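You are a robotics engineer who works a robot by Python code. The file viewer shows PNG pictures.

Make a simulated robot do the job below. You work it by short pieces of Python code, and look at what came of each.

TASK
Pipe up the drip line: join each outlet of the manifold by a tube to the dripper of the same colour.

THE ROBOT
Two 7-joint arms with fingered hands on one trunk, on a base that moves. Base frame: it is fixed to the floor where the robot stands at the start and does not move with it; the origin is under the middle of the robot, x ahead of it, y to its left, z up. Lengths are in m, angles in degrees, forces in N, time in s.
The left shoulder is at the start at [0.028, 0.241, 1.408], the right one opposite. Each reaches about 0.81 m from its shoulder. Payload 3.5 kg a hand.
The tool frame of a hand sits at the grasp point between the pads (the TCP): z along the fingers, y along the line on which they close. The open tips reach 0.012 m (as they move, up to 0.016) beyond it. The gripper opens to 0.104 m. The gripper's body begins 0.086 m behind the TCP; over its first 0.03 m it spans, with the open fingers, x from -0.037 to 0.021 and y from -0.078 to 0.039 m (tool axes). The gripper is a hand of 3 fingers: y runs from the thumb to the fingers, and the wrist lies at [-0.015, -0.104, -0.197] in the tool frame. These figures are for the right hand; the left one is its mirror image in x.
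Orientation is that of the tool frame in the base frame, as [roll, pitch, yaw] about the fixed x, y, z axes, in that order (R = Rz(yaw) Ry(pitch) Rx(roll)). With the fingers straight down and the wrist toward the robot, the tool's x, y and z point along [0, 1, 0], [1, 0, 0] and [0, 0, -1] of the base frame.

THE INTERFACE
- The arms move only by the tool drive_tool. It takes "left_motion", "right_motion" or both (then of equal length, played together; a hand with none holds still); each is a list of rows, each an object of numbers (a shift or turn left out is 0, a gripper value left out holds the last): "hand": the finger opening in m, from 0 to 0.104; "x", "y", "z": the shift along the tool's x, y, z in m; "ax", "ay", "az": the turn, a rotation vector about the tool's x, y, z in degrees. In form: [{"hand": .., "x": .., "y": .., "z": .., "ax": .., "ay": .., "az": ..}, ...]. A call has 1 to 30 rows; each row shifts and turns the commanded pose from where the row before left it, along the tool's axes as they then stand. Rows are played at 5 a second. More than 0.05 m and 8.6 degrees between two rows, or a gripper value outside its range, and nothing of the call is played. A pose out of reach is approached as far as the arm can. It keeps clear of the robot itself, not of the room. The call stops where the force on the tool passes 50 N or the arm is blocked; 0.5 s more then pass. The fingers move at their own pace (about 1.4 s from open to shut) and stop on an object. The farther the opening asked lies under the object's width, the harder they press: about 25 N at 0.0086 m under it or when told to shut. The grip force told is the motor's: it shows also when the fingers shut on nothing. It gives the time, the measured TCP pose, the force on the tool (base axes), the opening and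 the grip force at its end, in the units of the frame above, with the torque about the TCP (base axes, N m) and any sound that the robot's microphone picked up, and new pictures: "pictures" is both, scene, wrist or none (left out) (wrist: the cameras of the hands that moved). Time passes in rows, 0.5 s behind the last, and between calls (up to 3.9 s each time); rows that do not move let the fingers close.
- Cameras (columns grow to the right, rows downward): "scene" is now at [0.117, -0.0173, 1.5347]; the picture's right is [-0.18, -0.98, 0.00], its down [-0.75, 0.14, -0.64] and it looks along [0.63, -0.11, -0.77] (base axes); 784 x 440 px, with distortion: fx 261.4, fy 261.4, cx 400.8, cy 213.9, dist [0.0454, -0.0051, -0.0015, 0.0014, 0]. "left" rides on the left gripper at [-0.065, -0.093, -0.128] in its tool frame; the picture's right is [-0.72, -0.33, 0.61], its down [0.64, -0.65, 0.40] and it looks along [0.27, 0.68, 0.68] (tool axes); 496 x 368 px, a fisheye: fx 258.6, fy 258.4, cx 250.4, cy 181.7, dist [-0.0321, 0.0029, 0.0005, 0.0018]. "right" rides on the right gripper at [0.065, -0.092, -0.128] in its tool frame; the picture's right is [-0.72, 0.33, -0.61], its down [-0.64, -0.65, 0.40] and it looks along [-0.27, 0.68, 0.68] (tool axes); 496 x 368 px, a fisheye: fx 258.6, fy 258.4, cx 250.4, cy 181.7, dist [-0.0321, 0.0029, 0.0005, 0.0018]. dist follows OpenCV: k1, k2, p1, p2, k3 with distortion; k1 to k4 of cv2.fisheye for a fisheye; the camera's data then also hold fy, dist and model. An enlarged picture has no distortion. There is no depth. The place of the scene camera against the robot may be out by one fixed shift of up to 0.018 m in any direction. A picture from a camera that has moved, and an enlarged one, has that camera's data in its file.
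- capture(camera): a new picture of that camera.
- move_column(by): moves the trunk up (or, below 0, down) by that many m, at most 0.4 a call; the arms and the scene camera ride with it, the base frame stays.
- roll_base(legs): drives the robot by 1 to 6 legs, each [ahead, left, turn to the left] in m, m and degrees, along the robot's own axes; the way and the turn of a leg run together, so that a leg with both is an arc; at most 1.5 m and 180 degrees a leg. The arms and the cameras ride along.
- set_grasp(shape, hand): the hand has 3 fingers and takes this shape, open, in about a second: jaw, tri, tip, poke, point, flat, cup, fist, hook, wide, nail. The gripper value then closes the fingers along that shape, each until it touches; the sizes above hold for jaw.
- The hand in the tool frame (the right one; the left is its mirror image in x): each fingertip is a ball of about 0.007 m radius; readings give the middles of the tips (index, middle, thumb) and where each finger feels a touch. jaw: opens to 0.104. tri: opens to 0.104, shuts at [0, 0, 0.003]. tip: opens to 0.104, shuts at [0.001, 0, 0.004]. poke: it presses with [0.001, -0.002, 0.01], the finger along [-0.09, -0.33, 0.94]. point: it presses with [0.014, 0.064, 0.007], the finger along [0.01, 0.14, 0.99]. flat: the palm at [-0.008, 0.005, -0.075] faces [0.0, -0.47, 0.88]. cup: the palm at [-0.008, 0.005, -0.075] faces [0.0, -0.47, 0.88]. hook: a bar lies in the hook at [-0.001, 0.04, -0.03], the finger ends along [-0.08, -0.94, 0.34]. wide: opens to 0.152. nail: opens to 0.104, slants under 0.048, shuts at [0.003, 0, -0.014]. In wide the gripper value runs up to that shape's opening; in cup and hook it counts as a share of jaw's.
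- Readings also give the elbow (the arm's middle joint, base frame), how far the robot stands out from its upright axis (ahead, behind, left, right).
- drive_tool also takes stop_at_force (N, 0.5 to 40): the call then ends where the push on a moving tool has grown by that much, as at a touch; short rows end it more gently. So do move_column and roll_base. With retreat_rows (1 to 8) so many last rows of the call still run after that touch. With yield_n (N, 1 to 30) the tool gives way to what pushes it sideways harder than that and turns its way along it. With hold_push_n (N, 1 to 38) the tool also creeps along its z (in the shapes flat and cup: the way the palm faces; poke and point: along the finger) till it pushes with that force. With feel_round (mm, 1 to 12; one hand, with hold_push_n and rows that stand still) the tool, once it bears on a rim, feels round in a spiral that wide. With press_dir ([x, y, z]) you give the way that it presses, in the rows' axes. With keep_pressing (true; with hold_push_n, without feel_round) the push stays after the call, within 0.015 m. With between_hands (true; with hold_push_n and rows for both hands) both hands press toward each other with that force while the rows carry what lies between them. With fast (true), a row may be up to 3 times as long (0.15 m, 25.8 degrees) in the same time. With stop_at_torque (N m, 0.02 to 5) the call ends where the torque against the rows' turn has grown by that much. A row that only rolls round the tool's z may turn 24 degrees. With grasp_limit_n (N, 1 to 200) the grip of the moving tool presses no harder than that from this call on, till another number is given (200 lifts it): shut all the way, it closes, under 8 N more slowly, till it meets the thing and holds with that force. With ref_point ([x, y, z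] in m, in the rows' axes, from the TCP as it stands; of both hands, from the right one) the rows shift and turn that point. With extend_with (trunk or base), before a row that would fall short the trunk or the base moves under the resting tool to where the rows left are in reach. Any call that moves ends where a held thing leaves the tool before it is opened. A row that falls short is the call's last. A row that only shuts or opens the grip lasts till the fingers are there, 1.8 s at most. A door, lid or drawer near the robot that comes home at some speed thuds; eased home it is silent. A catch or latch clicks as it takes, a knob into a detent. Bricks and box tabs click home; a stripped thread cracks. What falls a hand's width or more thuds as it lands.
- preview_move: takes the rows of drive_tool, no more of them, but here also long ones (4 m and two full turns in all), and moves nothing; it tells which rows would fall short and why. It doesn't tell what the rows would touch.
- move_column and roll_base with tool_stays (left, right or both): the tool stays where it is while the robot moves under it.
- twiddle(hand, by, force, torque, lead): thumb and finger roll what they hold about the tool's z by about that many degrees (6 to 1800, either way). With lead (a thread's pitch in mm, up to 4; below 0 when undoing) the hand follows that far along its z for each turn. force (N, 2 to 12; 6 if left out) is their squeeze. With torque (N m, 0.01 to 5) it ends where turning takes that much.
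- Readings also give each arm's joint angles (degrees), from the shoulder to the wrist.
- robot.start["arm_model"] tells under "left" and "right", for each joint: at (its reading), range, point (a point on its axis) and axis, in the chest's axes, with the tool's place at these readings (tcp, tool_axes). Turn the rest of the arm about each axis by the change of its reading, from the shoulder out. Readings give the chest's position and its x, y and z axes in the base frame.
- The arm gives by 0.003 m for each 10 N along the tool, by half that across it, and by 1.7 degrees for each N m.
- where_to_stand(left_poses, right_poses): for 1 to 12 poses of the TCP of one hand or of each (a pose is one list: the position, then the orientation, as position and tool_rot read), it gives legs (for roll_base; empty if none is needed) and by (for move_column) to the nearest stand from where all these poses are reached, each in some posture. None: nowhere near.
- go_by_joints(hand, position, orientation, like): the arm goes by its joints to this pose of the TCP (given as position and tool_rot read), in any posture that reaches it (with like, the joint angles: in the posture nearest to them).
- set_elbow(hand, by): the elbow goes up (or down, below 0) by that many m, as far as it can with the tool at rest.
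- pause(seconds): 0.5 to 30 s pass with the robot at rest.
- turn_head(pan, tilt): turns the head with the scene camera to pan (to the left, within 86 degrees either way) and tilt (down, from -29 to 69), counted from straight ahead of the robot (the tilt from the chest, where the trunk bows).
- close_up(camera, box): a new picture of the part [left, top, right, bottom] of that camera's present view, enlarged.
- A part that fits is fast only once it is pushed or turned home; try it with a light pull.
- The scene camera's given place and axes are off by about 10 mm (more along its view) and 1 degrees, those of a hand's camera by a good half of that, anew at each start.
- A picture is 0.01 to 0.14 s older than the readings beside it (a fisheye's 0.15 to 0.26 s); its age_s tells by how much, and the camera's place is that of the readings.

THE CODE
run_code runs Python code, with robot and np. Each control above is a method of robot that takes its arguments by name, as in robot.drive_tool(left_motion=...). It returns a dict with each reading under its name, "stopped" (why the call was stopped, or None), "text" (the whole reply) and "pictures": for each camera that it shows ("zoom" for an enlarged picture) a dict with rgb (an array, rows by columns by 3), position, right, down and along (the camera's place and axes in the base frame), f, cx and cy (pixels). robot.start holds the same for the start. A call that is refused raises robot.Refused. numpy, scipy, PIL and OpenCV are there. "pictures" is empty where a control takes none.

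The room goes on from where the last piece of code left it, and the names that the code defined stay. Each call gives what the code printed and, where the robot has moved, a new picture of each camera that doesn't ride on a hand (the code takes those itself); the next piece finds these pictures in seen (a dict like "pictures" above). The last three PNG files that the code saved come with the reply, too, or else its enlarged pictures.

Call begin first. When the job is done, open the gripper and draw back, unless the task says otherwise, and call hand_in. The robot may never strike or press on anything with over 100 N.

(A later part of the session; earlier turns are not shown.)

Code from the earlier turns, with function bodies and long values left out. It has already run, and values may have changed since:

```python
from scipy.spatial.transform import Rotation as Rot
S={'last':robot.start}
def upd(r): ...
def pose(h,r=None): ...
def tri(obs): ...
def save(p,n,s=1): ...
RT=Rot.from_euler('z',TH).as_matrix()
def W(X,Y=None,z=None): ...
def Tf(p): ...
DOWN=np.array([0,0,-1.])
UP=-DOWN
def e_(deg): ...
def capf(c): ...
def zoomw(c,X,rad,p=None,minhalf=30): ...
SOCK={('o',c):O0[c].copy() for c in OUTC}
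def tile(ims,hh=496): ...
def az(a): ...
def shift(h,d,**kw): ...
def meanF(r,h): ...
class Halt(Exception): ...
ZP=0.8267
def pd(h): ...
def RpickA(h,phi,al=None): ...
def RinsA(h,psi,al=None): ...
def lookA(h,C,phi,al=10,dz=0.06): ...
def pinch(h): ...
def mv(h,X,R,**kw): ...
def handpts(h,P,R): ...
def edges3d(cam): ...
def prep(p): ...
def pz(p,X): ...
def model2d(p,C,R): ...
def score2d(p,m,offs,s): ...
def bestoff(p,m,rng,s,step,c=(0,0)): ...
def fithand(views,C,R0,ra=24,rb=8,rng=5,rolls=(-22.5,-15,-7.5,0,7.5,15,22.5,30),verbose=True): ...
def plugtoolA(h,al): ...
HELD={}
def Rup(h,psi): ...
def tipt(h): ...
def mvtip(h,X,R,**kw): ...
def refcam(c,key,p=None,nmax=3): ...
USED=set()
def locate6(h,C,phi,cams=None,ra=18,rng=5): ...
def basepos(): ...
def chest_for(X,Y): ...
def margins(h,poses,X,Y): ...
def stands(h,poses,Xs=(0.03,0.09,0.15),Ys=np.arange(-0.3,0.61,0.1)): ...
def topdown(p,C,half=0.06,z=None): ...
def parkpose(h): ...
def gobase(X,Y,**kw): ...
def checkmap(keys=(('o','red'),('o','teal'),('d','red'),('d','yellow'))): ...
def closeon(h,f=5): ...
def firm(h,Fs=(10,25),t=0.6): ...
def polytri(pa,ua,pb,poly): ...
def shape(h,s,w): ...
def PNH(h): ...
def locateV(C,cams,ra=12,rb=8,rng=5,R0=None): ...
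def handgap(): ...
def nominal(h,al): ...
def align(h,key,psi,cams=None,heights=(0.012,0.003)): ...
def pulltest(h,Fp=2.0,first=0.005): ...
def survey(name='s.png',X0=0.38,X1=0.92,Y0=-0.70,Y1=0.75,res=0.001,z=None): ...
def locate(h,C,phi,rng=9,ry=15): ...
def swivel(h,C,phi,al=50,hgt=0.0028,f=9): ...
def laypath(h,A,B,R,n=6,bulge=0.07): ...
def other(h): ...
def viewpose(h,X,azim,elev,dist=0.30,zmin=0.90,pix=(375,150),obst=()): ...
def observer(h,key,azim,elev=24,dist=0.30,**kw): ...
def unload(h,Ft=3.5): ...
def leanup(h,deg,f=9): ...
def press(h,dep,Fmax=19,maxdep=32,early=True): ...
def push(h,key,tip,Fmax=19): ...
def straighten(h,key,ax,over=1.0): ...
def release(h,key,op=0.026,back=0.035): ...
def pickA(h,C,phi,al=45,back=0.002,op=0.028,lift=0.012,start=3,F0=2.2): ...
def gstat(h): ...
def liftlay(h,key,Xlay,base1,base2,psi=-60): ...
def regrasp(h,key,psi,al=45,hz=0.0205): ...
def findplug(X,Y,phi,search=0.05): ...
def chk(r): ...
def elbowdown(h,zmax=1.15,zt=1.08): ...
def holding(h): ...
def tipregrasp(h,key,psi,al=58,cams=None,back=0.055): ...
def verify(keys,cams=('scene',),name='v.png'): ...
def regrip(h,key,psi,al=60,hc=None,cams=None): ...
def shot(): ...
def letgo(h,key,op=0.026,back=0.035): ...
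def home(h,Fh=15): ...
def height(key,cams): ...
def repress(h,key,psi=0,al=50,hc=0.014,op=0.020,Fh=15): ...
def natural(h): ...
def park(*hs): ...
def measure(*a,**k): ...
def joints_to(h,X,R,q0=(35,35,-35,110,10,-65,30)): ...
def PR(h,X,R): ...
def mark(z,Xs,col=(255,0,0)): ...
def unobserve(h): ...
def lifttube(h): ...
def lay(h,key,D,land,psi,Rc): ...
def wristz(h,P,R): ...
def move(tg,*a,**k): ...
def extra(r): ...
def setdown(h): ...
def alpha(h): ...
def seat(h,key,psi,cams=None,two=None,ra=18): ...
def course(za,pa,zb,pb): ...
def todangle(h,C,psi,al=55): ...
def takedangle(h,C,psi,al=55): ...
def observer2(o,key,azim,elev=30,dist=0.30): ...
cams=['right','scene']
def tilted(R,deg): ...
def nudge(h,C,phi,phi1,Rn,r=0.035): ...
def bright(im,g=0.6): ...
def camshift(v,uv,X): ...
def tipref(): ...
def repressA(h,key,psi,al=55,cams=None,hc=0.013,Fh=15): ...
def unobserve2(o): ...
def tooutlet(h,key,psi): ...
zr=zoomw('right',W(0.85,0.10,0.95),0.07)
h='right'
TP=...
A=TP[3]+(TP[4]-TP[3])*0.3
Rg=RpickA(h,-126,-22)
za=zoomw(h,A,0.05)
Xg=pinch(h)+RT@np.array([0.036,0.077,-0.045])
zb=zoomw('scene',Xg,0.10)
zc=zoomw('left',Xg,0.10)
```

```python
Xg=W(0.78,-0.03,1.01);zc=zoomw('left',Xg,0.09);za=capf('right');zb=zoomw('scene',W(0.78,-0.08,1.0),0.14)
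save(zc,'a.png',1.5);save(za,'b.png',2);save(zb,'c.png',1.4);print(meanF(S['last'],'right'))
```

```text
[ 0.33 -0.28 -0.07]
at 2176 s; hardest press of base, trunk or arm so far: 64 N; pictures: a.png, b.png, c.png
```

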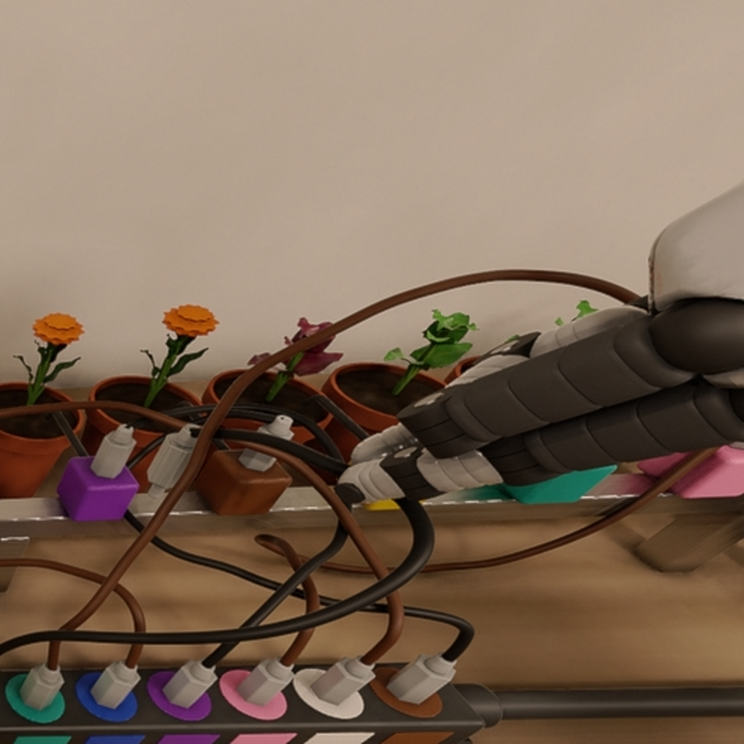

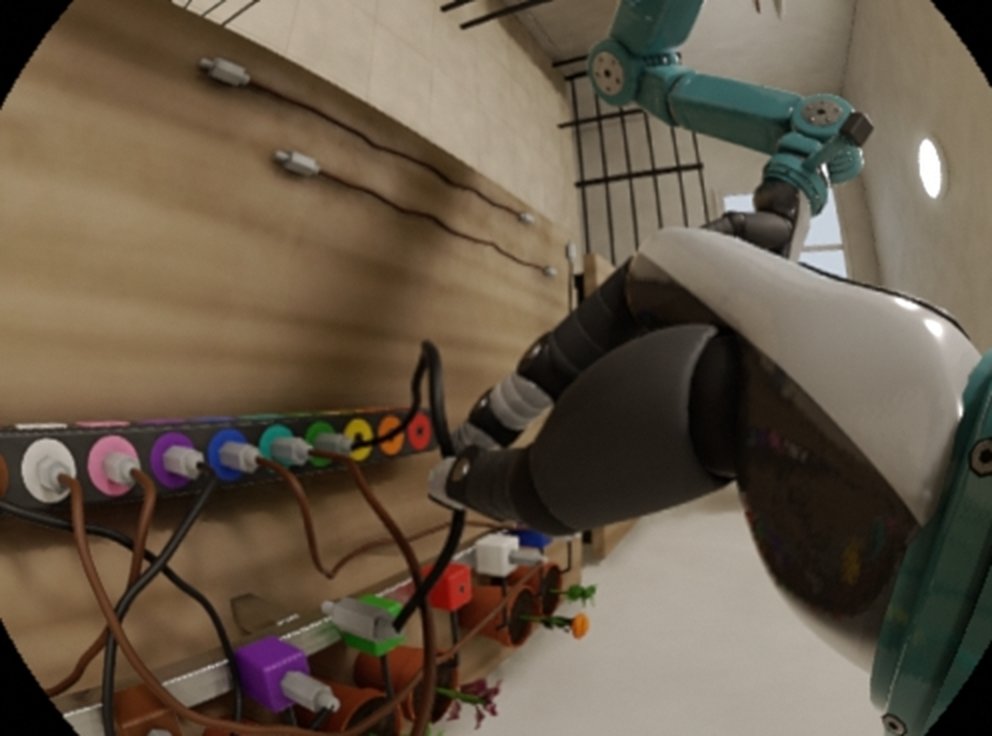

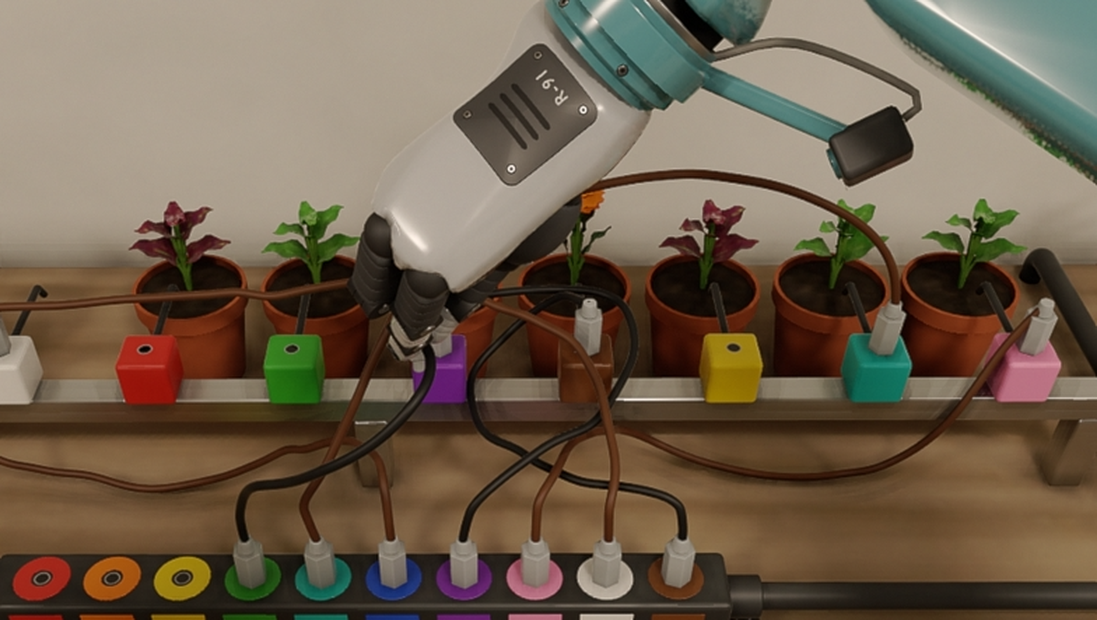

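```python
mv(h,W(0.645,-0.02,1.02),RpickA(h,20,22),step=0.008,astep=4,hold=3,stop_at_force=2)
save(zoomw('scene',W(0.74,-0.03,0.98),0.14),'a.png')
mv(h,W(0.655,0.01,1.04),RpickA(h,45,28),step=0.01,astep=4,stop_at_force=2)
mv(h,W(0.685,0.015,1.05),RpickA(h,45,28),step=0.01,astep=4,hold=5,stop_at_force=2)
Xg=pinch(h)+RT@np.array([0.04,0.07,-0.045])
zb=zoomw('scene',Xg,0.12);zc=zoomw('left',Xg,0.10);save(tile([mark(zb,[Xg]),mark(zc,[Xg])],443),'b.png')
```

```text
at 2184 s; hardest press of base, trunk or arm so far: 64 N; pictures: scene, a.png, b.png
```

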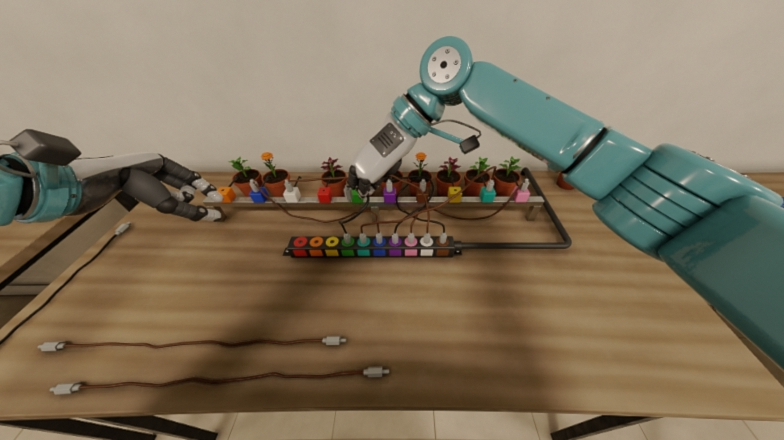

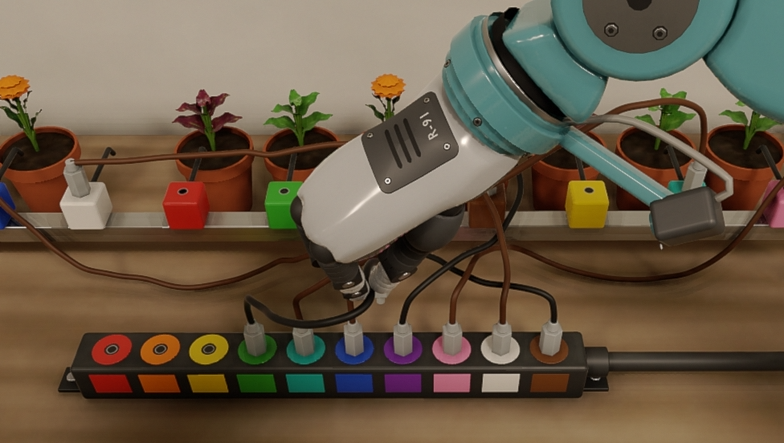

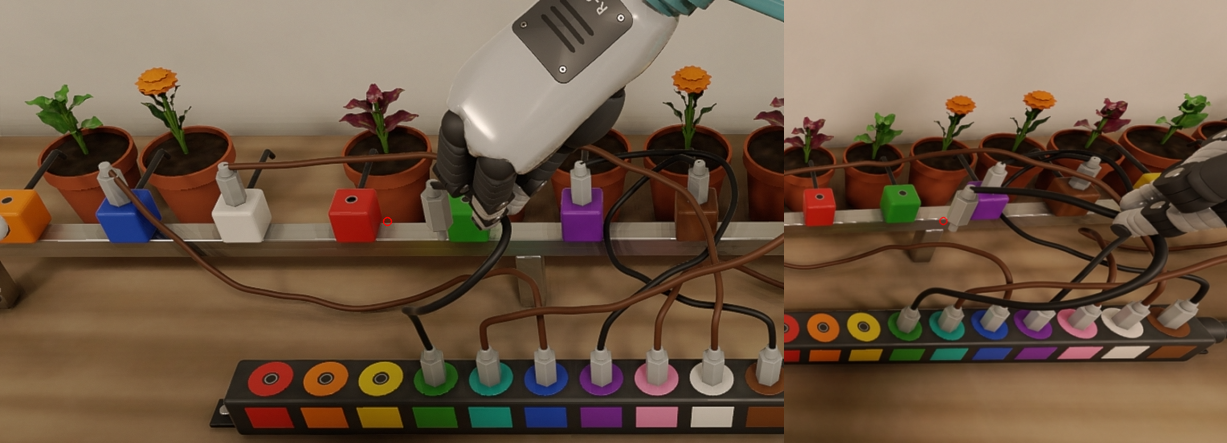

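```python
C,e=tri([(zb,(436,208)),(zc,((963-784)*496/443,207*496/443))]);print(Tf(C),e)
h='left';C,Rp=todangle(h,C,-75)
```

```text
[0.7455 0.0613 0.9971] [np.float64(0.00031200667956134804), np.float64(0.00031200667956133237)]
handfit [ 0.8  0.3 -8. ] scores [66. 69.] alts [(135, [1.0, 0.0, 52.0]), (135, [1.0, 0.0, -8.0]), (135, [1.0, 0.0, -8.0])] ray miss mm [0.3 0.3]
plug [0.7467 0.0611 0.9958] tilt [-0.8  0.3] vertex azimuth 38.0
by joints [46.2, 56.9, -30.0, 109.9, 59.1, -62.6, 62.9] elbow z 1.0875
left grip 0.0312 0.0 None [52.4, 40.9, -38.0, 107.3, 44.1, -69.4, 71.1]
handfit [ 0.4 -0.3 -8.5] scores [44. 13. 55.] alts [(112, [0.0, -0.0, -8.0]), (110, [0.0, -0.0, -8.0]), (87, [1.0, -0.0, -8.0])] ray miss mm [1.6 2.3 0.9]
plug [0.7482 0.0602 0.9972] tilt [-0.4 -0.3] vertex azimuth 38.5
handfit [ 0.   0.3 -8.5] scores [48.  9. 48.] alts [(105, [-0.0, 0.0, -9.0]), (103, [0.0, 0.0, 51.0]), (103, [-0.0, 1.0, -9.0])] ray miss mm [3.4 4.5 1.3]
plug [0.7472 0.058  0.9996] tilt [-0.   0.3] vertex azimuth 38.5
at 2192 s; hardest press of base, trunk or arm so far: 64 N; pictures: scene, a.png, b.png
```

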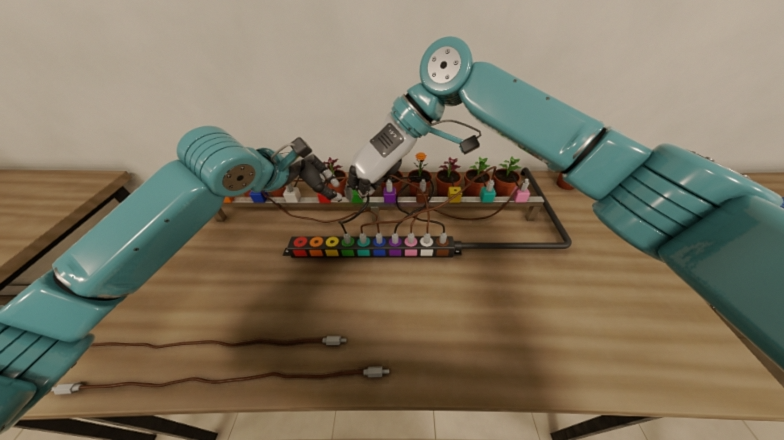

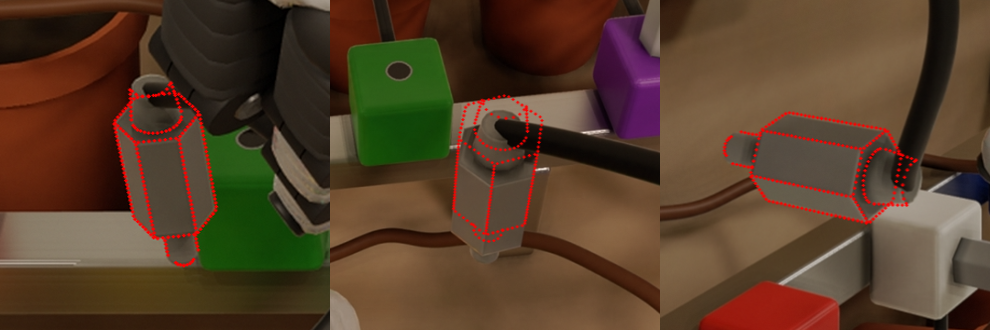

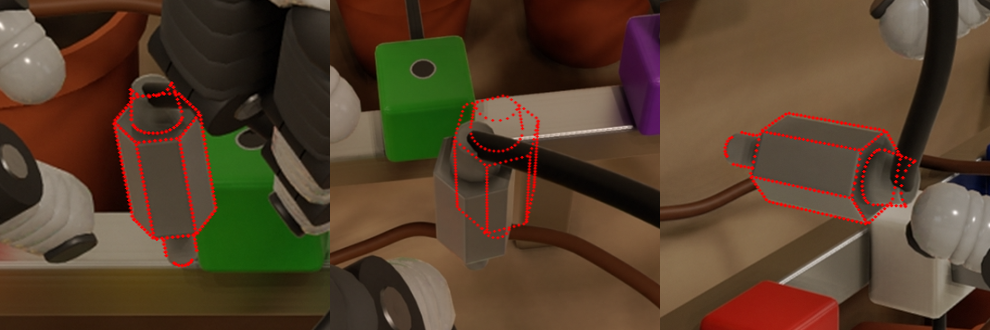

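```python
C,Rp=locateV(W(0.7467,0.0611,0.996),['scene','right'],ra=4,rb=0)
save(mark(zoomw('left',C,0.036),[C]),'c.png')
takedangle(h,C,-80)
mv('right',W(0.60,-0.12,1.14),RpickA('right',-20,20));gstat('right')
key=('d','green');psi=-45
mvtip(h,SOCK[key]+RT@np.array([-0.03,0.0,0.055]),Rup(h,psi),step=0.012,astep=4,stop_at_force=3)
save(zoomw('scene',W(0.76,0.05,0.95),0.14),'a.png',1.3)
observer2('right',key,-102)
measure(h,None,cams,ra=8,rolls=(-15,0,15),name='b.png')
```

```text
handfit [ 0.4  0.  -9. ] scores [47. 55.] alts [(102, [0.0, 0.0, 51.0]), (102, [0.0, -0.0, -9.0]), (102, [0.0, 0.0, -9.0])] ray miss mm [0.4 0.4]
plug [0.747  0.0605 0.9968] tilt [-0.4  0. ] vertex azimuth 39.0
closed 0.0134 6.3 [-0.12 -0.02  0.17] [[-0.0012, 0.0129, 0.0031], [0.0089, -0.0042, -0.0548], [0.0001, -0.0117, 0.003]] [[-0.0001, 0.0079, 0.0024], None, [0.0005, -0.0064, 0.0031]]
  firm 25 0.0113 25.1 [[-0.0012, 0.0079, 0.0026], None, [0.0002, -0.0062, 0.0024]]
right grip 0.0319 0.1 None [101.7, 36.8, -70.5, 120.7, 78.1, -75.2, 9.7]
view [ 0.756 -0.032  1.073] margin 49
by joints [90.3, 48.0, -77.9, 104.7, -50.7, 47.0, 1.5] elbow z 1.193
observer joints [83.7, 25.1, -76.9, 70.0, -50.1, 52.9, -14.1]
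[ 0.5 -0.7  2.9] scores [58. 32.]  in tool [3.8 0.9 6.7] alpha 54.2 tilt deg [-0.9  0.3]
at 2216 s; hardest press of base, trunk or arm so far: 64 N; pictures: scene, c.png, a.png, b.png
```

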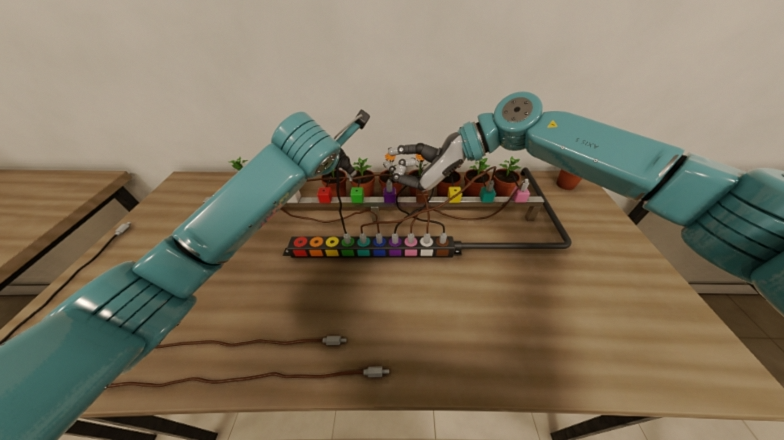

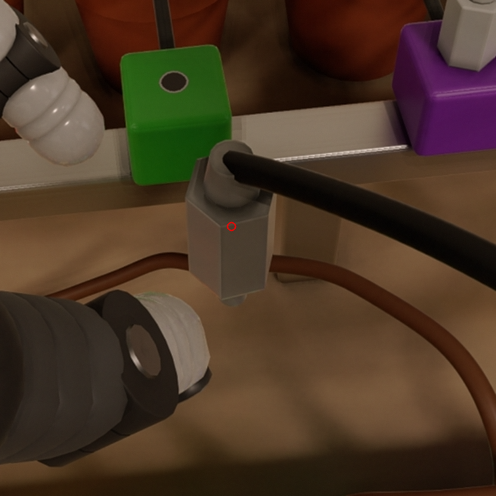

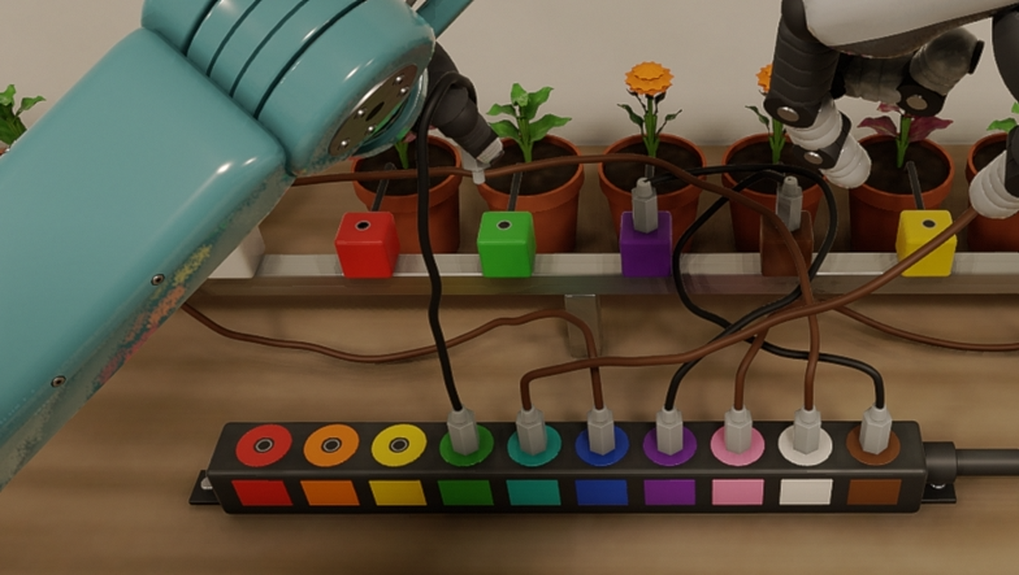

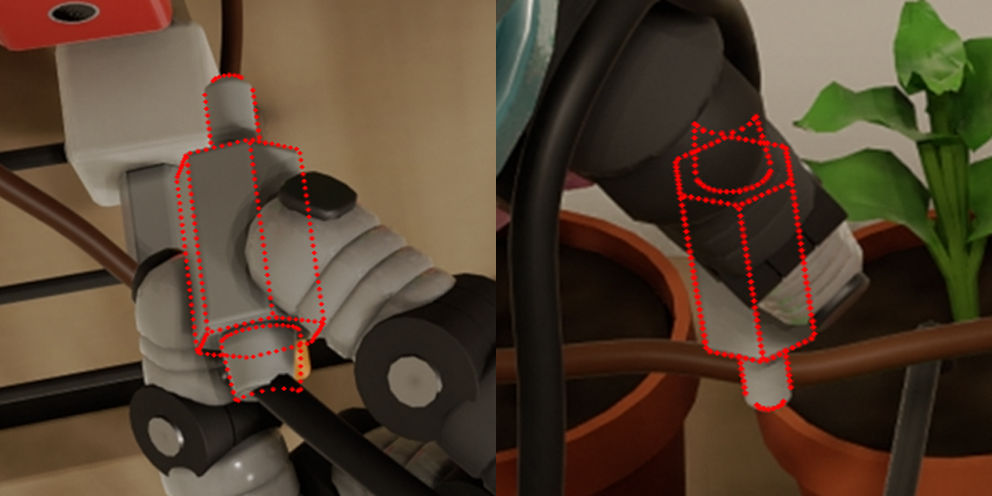

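```python
letgo0=letgo
def letgo_left(h,key,op=0.024):
    unload(h,3.5);USED.add(key);upd(robot.drive_tool(**{h+'_motion':[{'hand':op}]},grasp_limit_n=5))
    e=S['cmd'][h][1][:,2].copy();e[2]=0;e/=np.linalg.norm(e)
    chk(shift(h,-e*0.025+UP*0.012,step=0.007,quiet=True,stop_at_force=2))
    save(zoomw('scene',SOCK[key]+RT@np.array([-0.05,0,0.04]),0.12),'b.png')
    chk(shift(h,RT@np.array([0.0,0.07,0.022]),step=0.01,quiet=True,stop_at_force=2))
letgo=letgo_left
try: seat(h,key,psi,cams=cams,ra=6)
finally: letgo=letgo0
height(key,['scene','right']);save(zoomw('scene',W(0.76,0.08,0.97),0.14),'c.png',1.3)
```

```text
[ 0.4 -0.5 -0.8] scores [74. 36.]  in tool [ 2.6 -0.5  4.9] alpha 53.6 tilt deg [-0.5  0.7] tip-socket mm [ 1.7  0.7 30.8]
[0.5 0.2 1.3] scores [57. 34.]  in tool [2.3 0.9 5. ] alpha 53.3 tilt deg [0.1 0.7] tip-socket mm [ 2.6  2.  10. ]
[ 0.5  0.2 -0.5] scores [61. 32.]  in tool [2.4 2.  4.8] alpha 53.0 tilt deg [0.3 1.2] tip-socket mm [-1.5 -0.3  3.9]
-2:-0.1(-0,-0) 0:-0.1(0,0) 2:1.2(-1,-1) 4:2.2(-0,0) 6:4.2(-0,-0) 8:4.7(-1,-0) 10:6.6(-0,0) 12:8.1(-0,0) 13:8.8(0,1) 15:9.6(-0,0) 16:8.2(-2,-0) SNAP grip 24.9
home at 14.92
unloaded [-1.615   0.9972  3.01  ] [[-0.0009, 0.0078, 0.0033], None, [0.0006, -0.0053, 0.0036]]
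('d', 'green') centre height [('scene', 12.3, True), ('right', 12.4, True)]
at 2241 s; hardest press of base, trunk or arm so far: 64 N; pictures: scene, a.png, b.png, c.png
```

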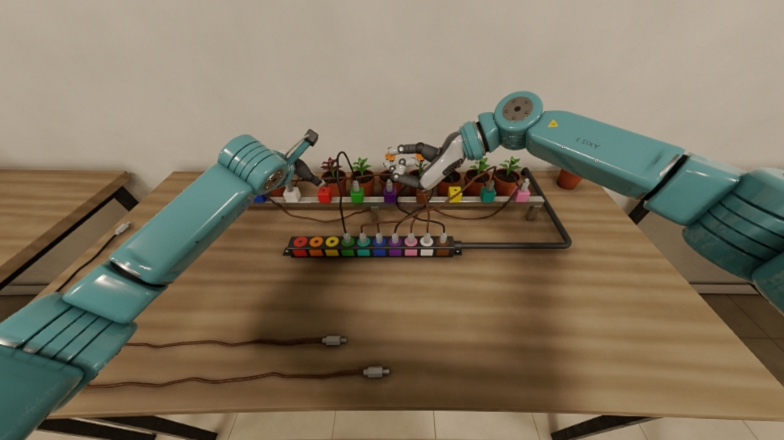

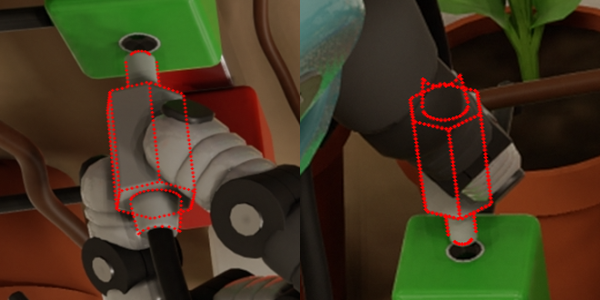

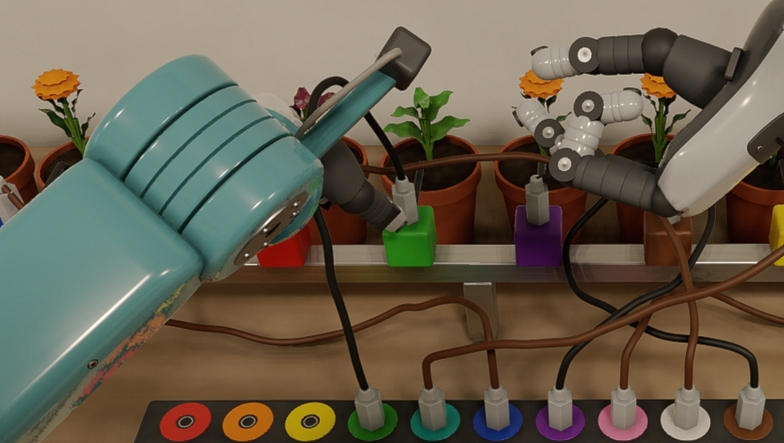

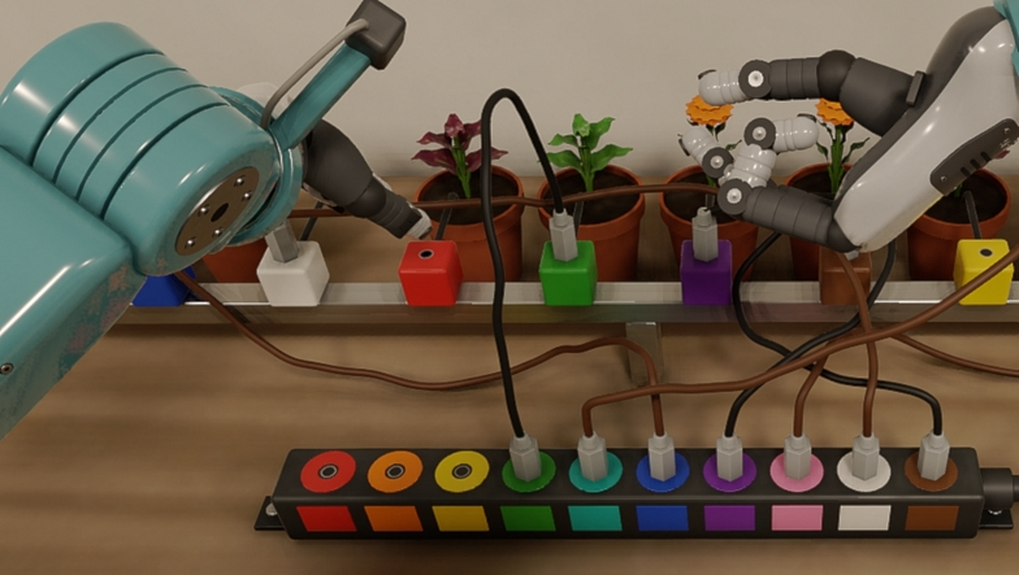

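```python
chk(shift('left',RT@np.array([-0.05,0.03,0.10]),quiet=True,stop_at_force=3));park('left');unobserve2('right')
gobase(0.02,0.33);h='right';shape(h,'nail',0.028)
C,phi=findplug(0.513,0.082,-90)
joints_to(h,C+UP*0.16+e_(phi)*0.02,RpickA(h,phi,10))
C,phi=lookA(h,C,phi);save(S['ov'],'a.png')
if S['q']<0.35: raise Halt('poor fit')
pickA(h,C,phi,0);gstat(h)
mv(h,W(0.60,0.03,ZP+0.014),RpickA(h,-70,0),step=0.02)
b,_=basepos();gobase(0.05,b[1]-0.25);print(Tf(pinch(h)))
mv(h,W(0.615,-0.235,ZP+0.012),RpickA(h,-90,0),step=0.012,stop_at_force=4)
setdown(h);park(h);survey()
```

```text
reposed left [-5.4, 69.3, 32.6, 127.9, 71.2, -75.3, 55.3] None
by joints [-1.1, 73.0, 33.1, 125.8, 75.8, -78.3, 55.9] elbow z 1.1385
base (array([0.0125, 0.3295]), 0.5) None []
plug [0.5137 0.083 ] az -91.0 quality 0.60
by joints [64.5, 55.9, -59.9, 122.0, 39.6, -89.3, 54.7] elbow z 1.1219
plug [0.513  0.0839] az -91.0 quality 0.60
pressed at -0.8 [-1.34 -0.29  4.22] [[0.0068, 0.0164, -0.0068], None, None] [0.7 1.9]
closed 0.0138 4.9 [ 0.39 -0.17  3.04] [[0.0042, 0.0125, -0.0155], [-0.009, -0.0037, -0.0512], [0.0028, -0.0143, -0.0157]] [[0.0044, 0.011, -0.0117], None, [0.0026, -0.0084, -0.014]]
  firm 10 0.0107 9.8 [[0.0026, 0.007, -0.0148], None, [0.0029, -0.009, -0.0132]]
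  firm 25 0.0093 25.1 [[0.0019, 0.0058, -0.0143], None, [0.0028, -0.0093, -0.0139]]
right grip 0.0093 25.1 [[0.0019, 0.0058, -0.0143], None, [0.0028, -0.0093, -0.0139]] [46.8, 52.4, -64.4, 109.0, 25.4, -63.8, 62.3]
base (array([0.056 , 0.0855]), 0.09999999999999964) None ['right_touch: [[0.0024, 0.0062, -0.0141], -, [0.0025, -0.0081, -0.0142]]']
[ 0.6365 -0.2232  0.8403]
down -0.000521444058367182 [ 0.42 -0.72  0.97]
reposed right [-6.0, 68.7, 33.4, 128.8, 70.8, -76.2, 56.0] None
at 2301 s; hardest press of base, trunk or arm so far: 64 N; pictures: scene, a.png, s.png
```

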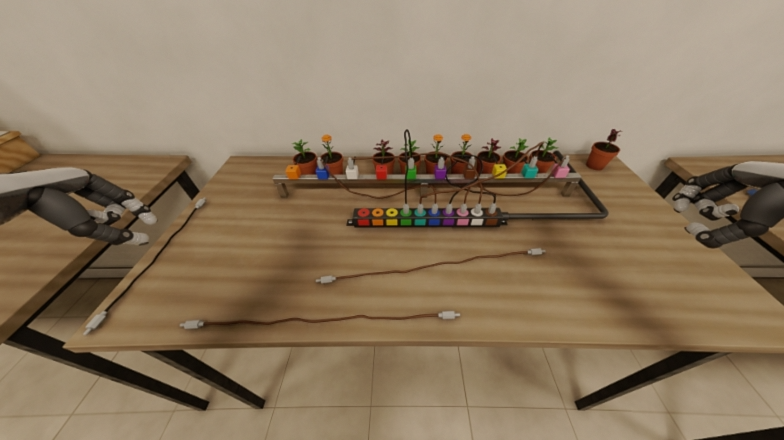

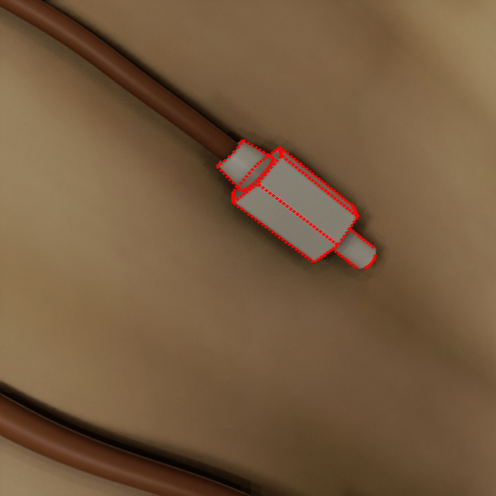

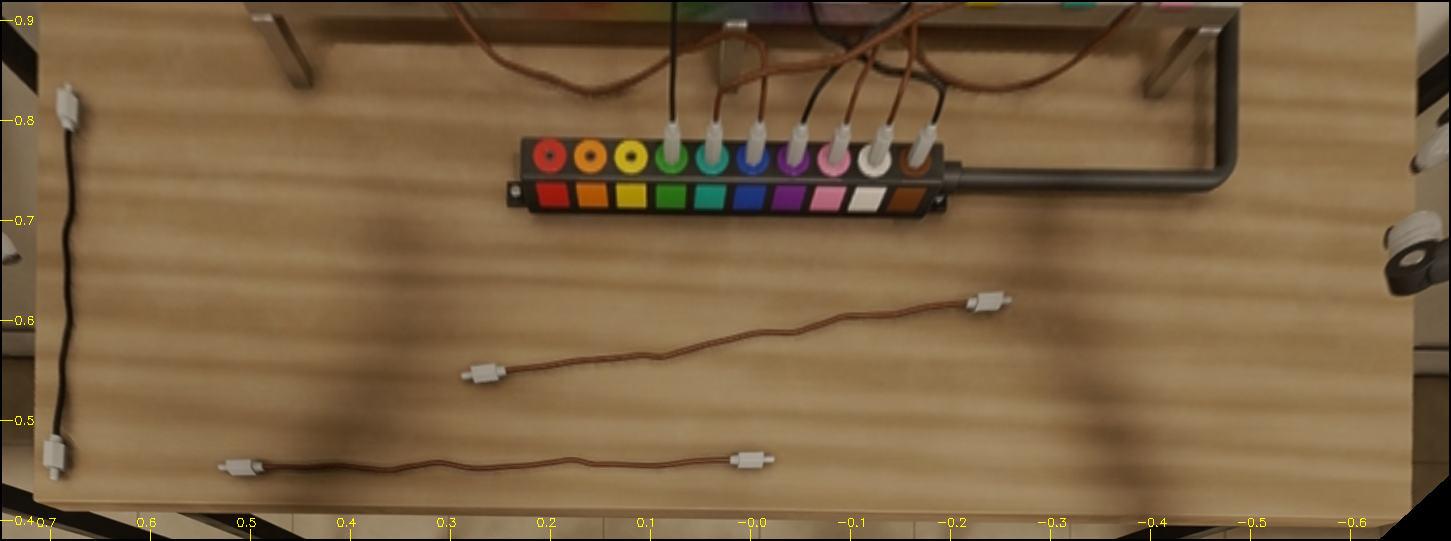

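```python
gobase(0.09,-0.05);h='left';shape(h,'nail',0.028);key=('o','yellow');psi=-55
C,phi=findplug(0.547,0.265,95)
joints_to(h,C+UP*0.16+e_(phi)*0.02,RpickA(h,phi,10))
C,phi=lookA(h,C,phi);save(S['ov'],'a.png')
if S['q']<0.35: raise Halt('poor fit')
pickA(h,C,phi,45);tooutlet(h,key,psi)
observer('right',key,-132)
measure(h,key,None,ra=24,rolls=(-15,0,15),name='b.png');save(zoomw('scene',W(0.70,0.0,0.9),0.16),'c.png',1.2)
```

```text
base (array([ 0.0904, -0.0491]), 0.1999999999999993) None []
Traceback (most recent call last):
  File "code177", line 3, in <module>
    C,phi=findplug(0.547,0.265,95)
          ~~~~~~~~^^^^^^^^^^^^^^^^
  File "code76", line 13, in findplug
    _,c,m=best;w,v=np.linalg.eigh(np.cov(G[m][:,:2].T));a=np.r_[v[:,1],0];a=a if a@e_(phi)>0 else -a
    ^^^^^
TypeError: cannot unpack non-iterable NoneType object
at 2306 s; hardest press of base, trunk or arm so far: 64 N; pictures: scene, 3647_zoom.png
```

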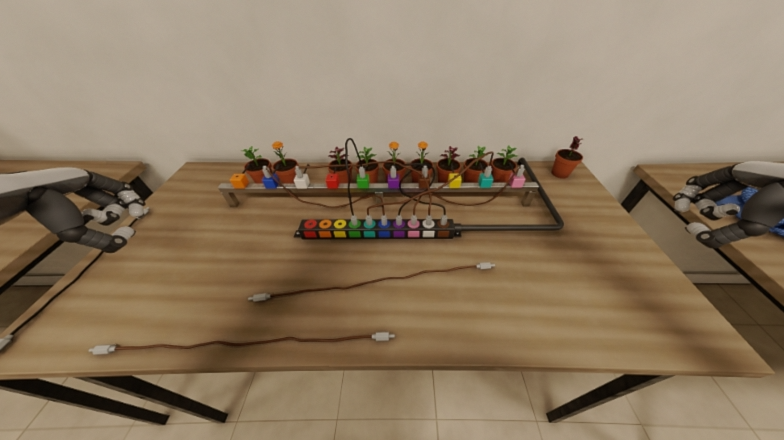

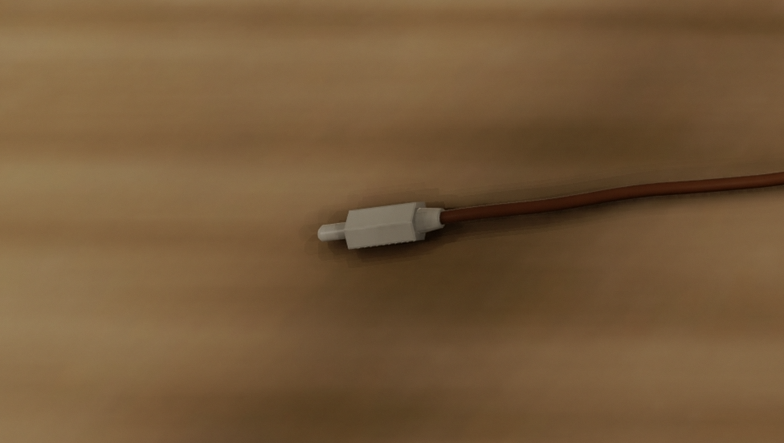

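```python
C,phi=locate('scene',W(0.547,0.265,ZP),96)
joints_to(h,C+UP*0.16+e_(phi)*0.02,RpickA(h,phi,10))
C,phi=lookA(h,C,phi);save(S['ov'],'a.png')
if S['q']<0.3: raise Halt('poor fit')
pickA(h,C,phi,45);tooutlet(h,key,psi)
observer('right',key,-132)
measure(h,key,None,ra=24,rolls=(-15,0,15),name='b.png');save(zoomw('scene',W(0.70,0.0,0.9),0.16),'c.png',1.2)
```

```text
plug [0.546 0.264] az 97.7 quality 0.58
by joints [53.0, 69.2, -49.1, 130.4, 41.4, -88.0, 57.1] elbow z 1.1361
plug [0.5458 0.2634] az 97.3 quality 0.49
pressed at 0.7 [-0.34  0.52  3.17] [[-0.0066, 0.0172, -0.0057], None, [-0.0081, -0.017, -0.0082]] [1.5 2.3]
closed 0.0123 5.1 [0.34 0.02 4.06] [[-0.0033, 0.0124, -0.0124], [0.0091, -0.0034, -0.0473], [-0.0022, -0.0167, -0.0152]] [[-0.0064, 0.0075, -0.0084], None, [-0.0045, -0.0092, -0.0131]]
  firm 10 0.0106 4.4 [[-0.0037, 0.0071, -0.0128], None, [-0.0036, -0.0085, -0.0121]]
  firm 25 0.0092 11.5 [[-0.0012, 0.0055, -0.0121], None, [-0.0031, -0.0089, -0.0118]]
left grip 0.0069 12.0 [[-0.0018, 0.0061, -0.0101], None, [-0.002, -0.008, -0.01]] [27.2, 26.2, -25.2, 98.4, 13.7, -42.9, 89.1]
view [ 0.694 -0.02   0.993] margin 44
observer joints [58.7, 23.1, -63.4, 97.6, 19.6, -33.2, 0.2]
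[ 30.5 -13.  -24. ] scores [46. 33. 29.]  in tool [-1.3 -1.1 -9.2] alpha 0.1 tilt deg [-17.5  25.7] tip-socket mm [-27.1  14.7  43. ]
at 2333 s; hardest press of base, trunk or arm so far: 64 N; pictures: scene, a.png, b.png, c.png
```

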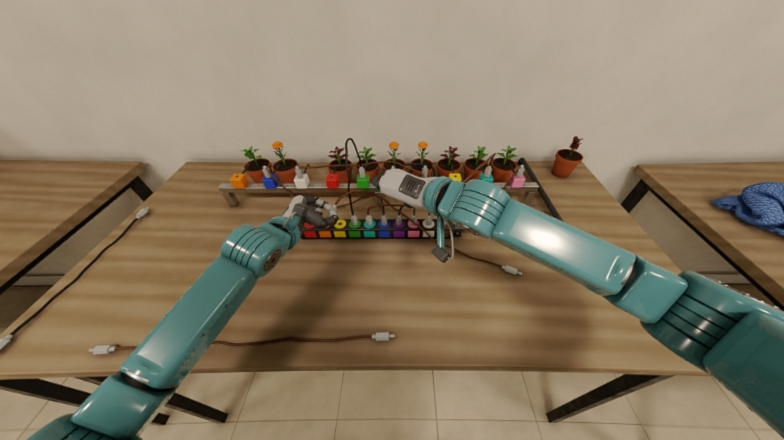

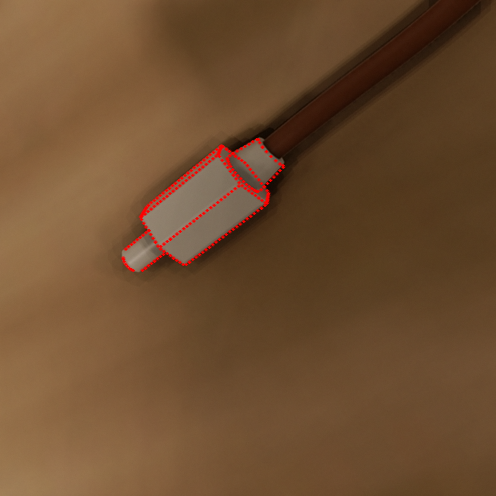

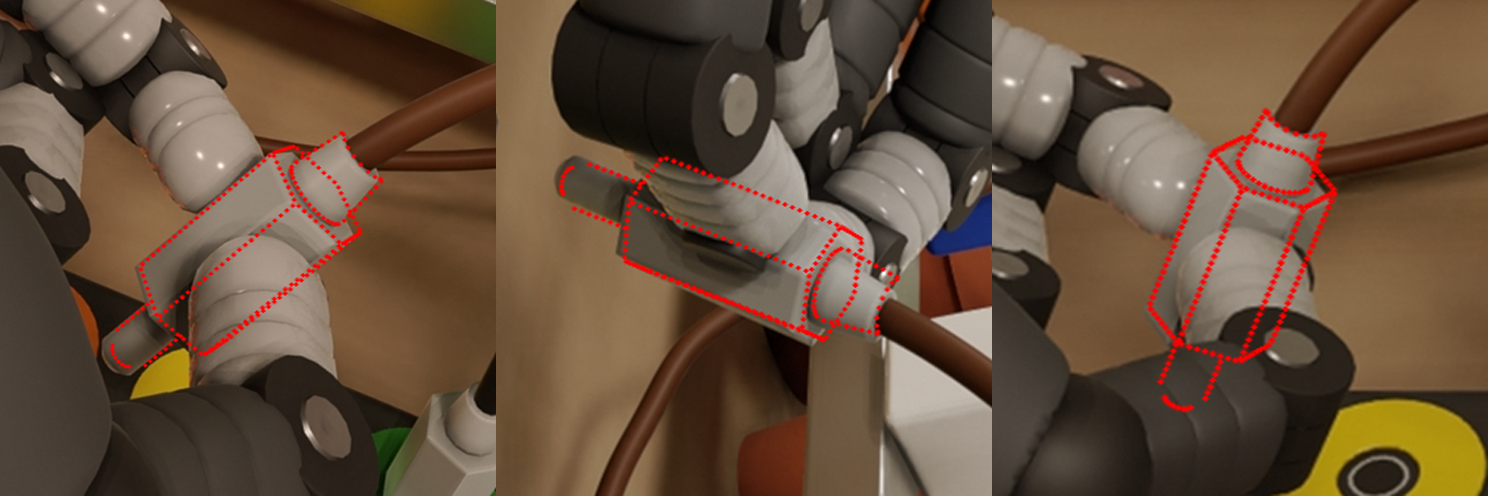

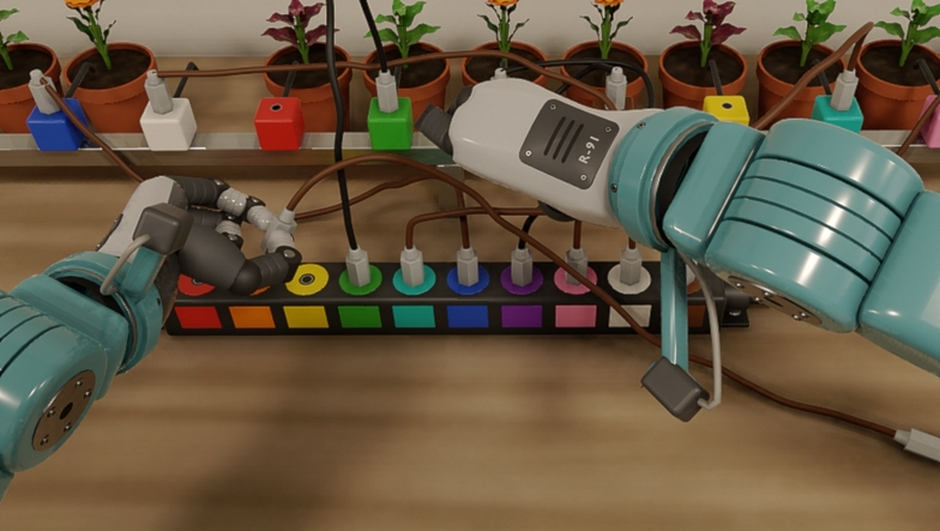

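```python
Rh=RinsA(h,psi,20)
mvtip(h,SOCK[key]+[0,0,0.016],Rh,step=0.012,astep=4,hold=2,stop_at_force=4)
tip,ax=measure(h,key,None,ra=12,rolls=(-15,0,15),name='a.png')
chk(shift(h,SOCK[key]+[0,0,0.004]-tip,step=0.005,hold=2,quiet=True,k=0))
tip,ax=measure(h,key,None,ra=6,rb=0,rng=3,rolls=(-8,8),name='b.png');print(wristz(h,*pose(h)),S['last']['left_elbow'])
```

```text
[ 2.2 -1.2  3.8] scores [57. 43. 43.]  in tool [-1.1  0.1 -8.6] alpha -2.1 tilt deg [-13.5  17.3] tip-socket mm [-1.5  0.7 15.2]
[ 1.7 -1.7  0.2] scores [51. 51. 42.]  in tool [-2.  -3.  -8.7] alpha -3.9 tilt deg [-15.7  17.4] tip-socket mm [-1.8 -0.6  5.7]
0.9373238598933554 [0.334, 0.0283, 0.9488]
at 2337 s; hardest press of base, trunk or arm so far: 64 N; pictures: scene, a.png, b.png
```

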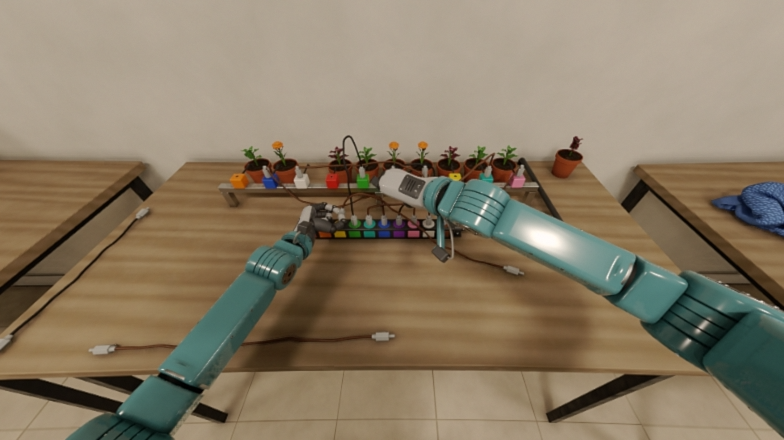

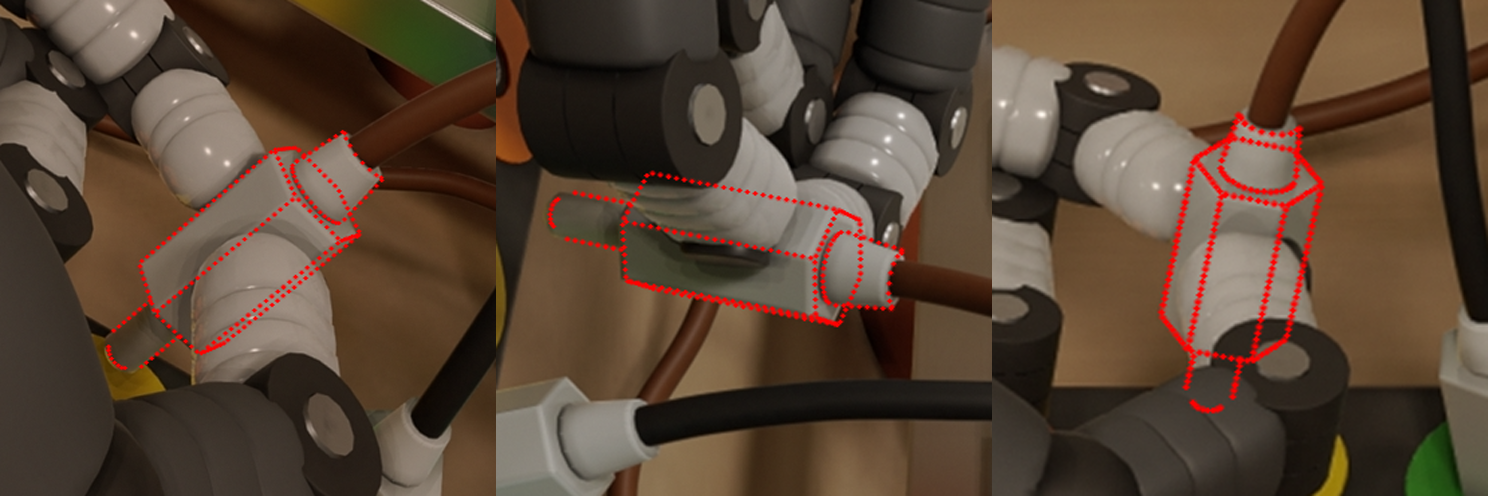

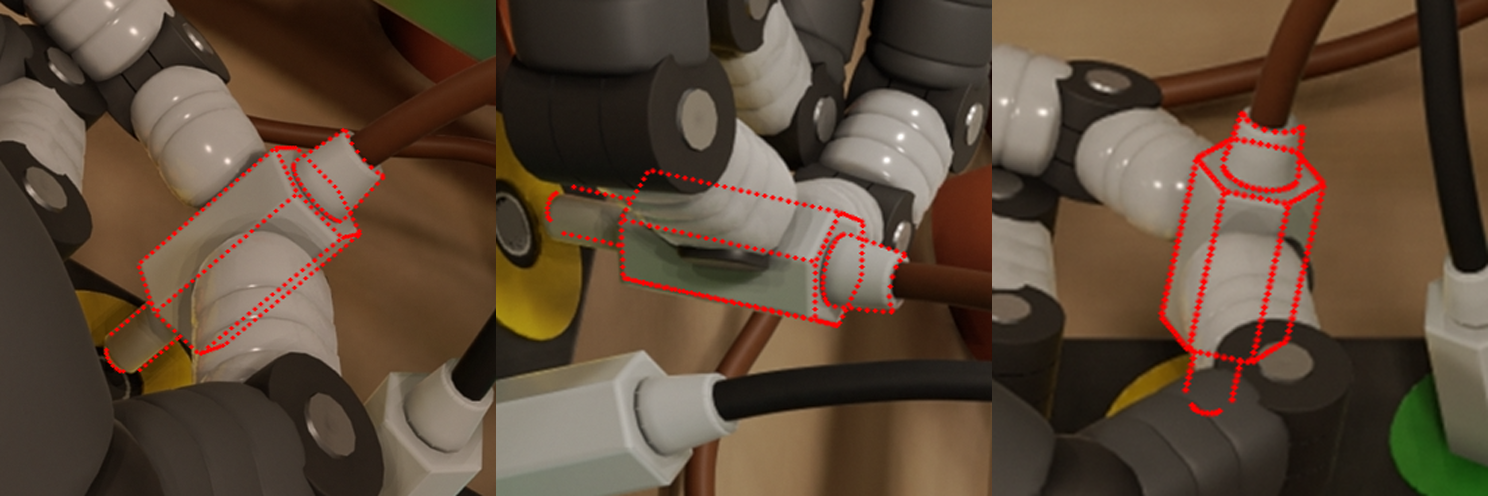

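```python
def pivot(h,key,tip,ax,over=1.15,F0=1.8):
    hd=np.r_[ax[:2],0];sn=np.linalg.norm(hd);hd/=sn
    d=SOCK[key]-tip-hd*0.0006;chk(shift(h,[d[0],d[1],d[2]+0.002],hold=1,quiet=True,k=0));dep=-2;log=[]
    while dep<7:
        r=chk(shift(h,[0,0,-0.0012],hold=2,quiet=True,k=0));dep+=1.2;F=meanF(r,h);log.append('%.1f:%.1f'%(dep,F[2]))
        if F[2]>F0: break
    print('down',*log);log=[];n=int(np.ceil(0.024*sn*over/0.002))
    for i in range(n):
        dz=np.clip((F[2]-2.5)*0.0004,-0.001,0.001)
        r=chk(shift(h,hd*0.024*sn*over/n+[0,0,dz],hold=2,quiet=True,k=0));F=meanF(r,h);log.append('(%.1f,%.1f)'%(F@hd,F[2]))
    print('pivot',*log)
    P,R=pose(h);HELD[h]=(HELD[h][0],R.T@Rot.align_vectors([DOWN],[R@HELD[h][1][:,0]])[0].as_matrix()@R@HELD[h][1])
pivot(h,key,tip,ax)
tip,ax=measure(h,key,None,ra=24,rb=0,rng=5,rolls=(-10,10),name='b.png')
```

```text
down -0.8:1.2 0.4:1.8
pivot (-0.8,1.6) (-3.4,3.0) (-4.4,2.4) (-5.9,2.5) (-5.8,2.7) (-5.1,2.8)
[ 7.5  1.  -2.4] scores [42. 48. 40.]  in tool [-0.3 -1.5 -9. ] alpha 12.4 tilt deg [-3.4  6.7] tip-socket mm [ 0.2  0.3 -3.4]
at 2344 s; hardest press of base, trunk or arm so far: 64 N; pictures: scene, b.png
```

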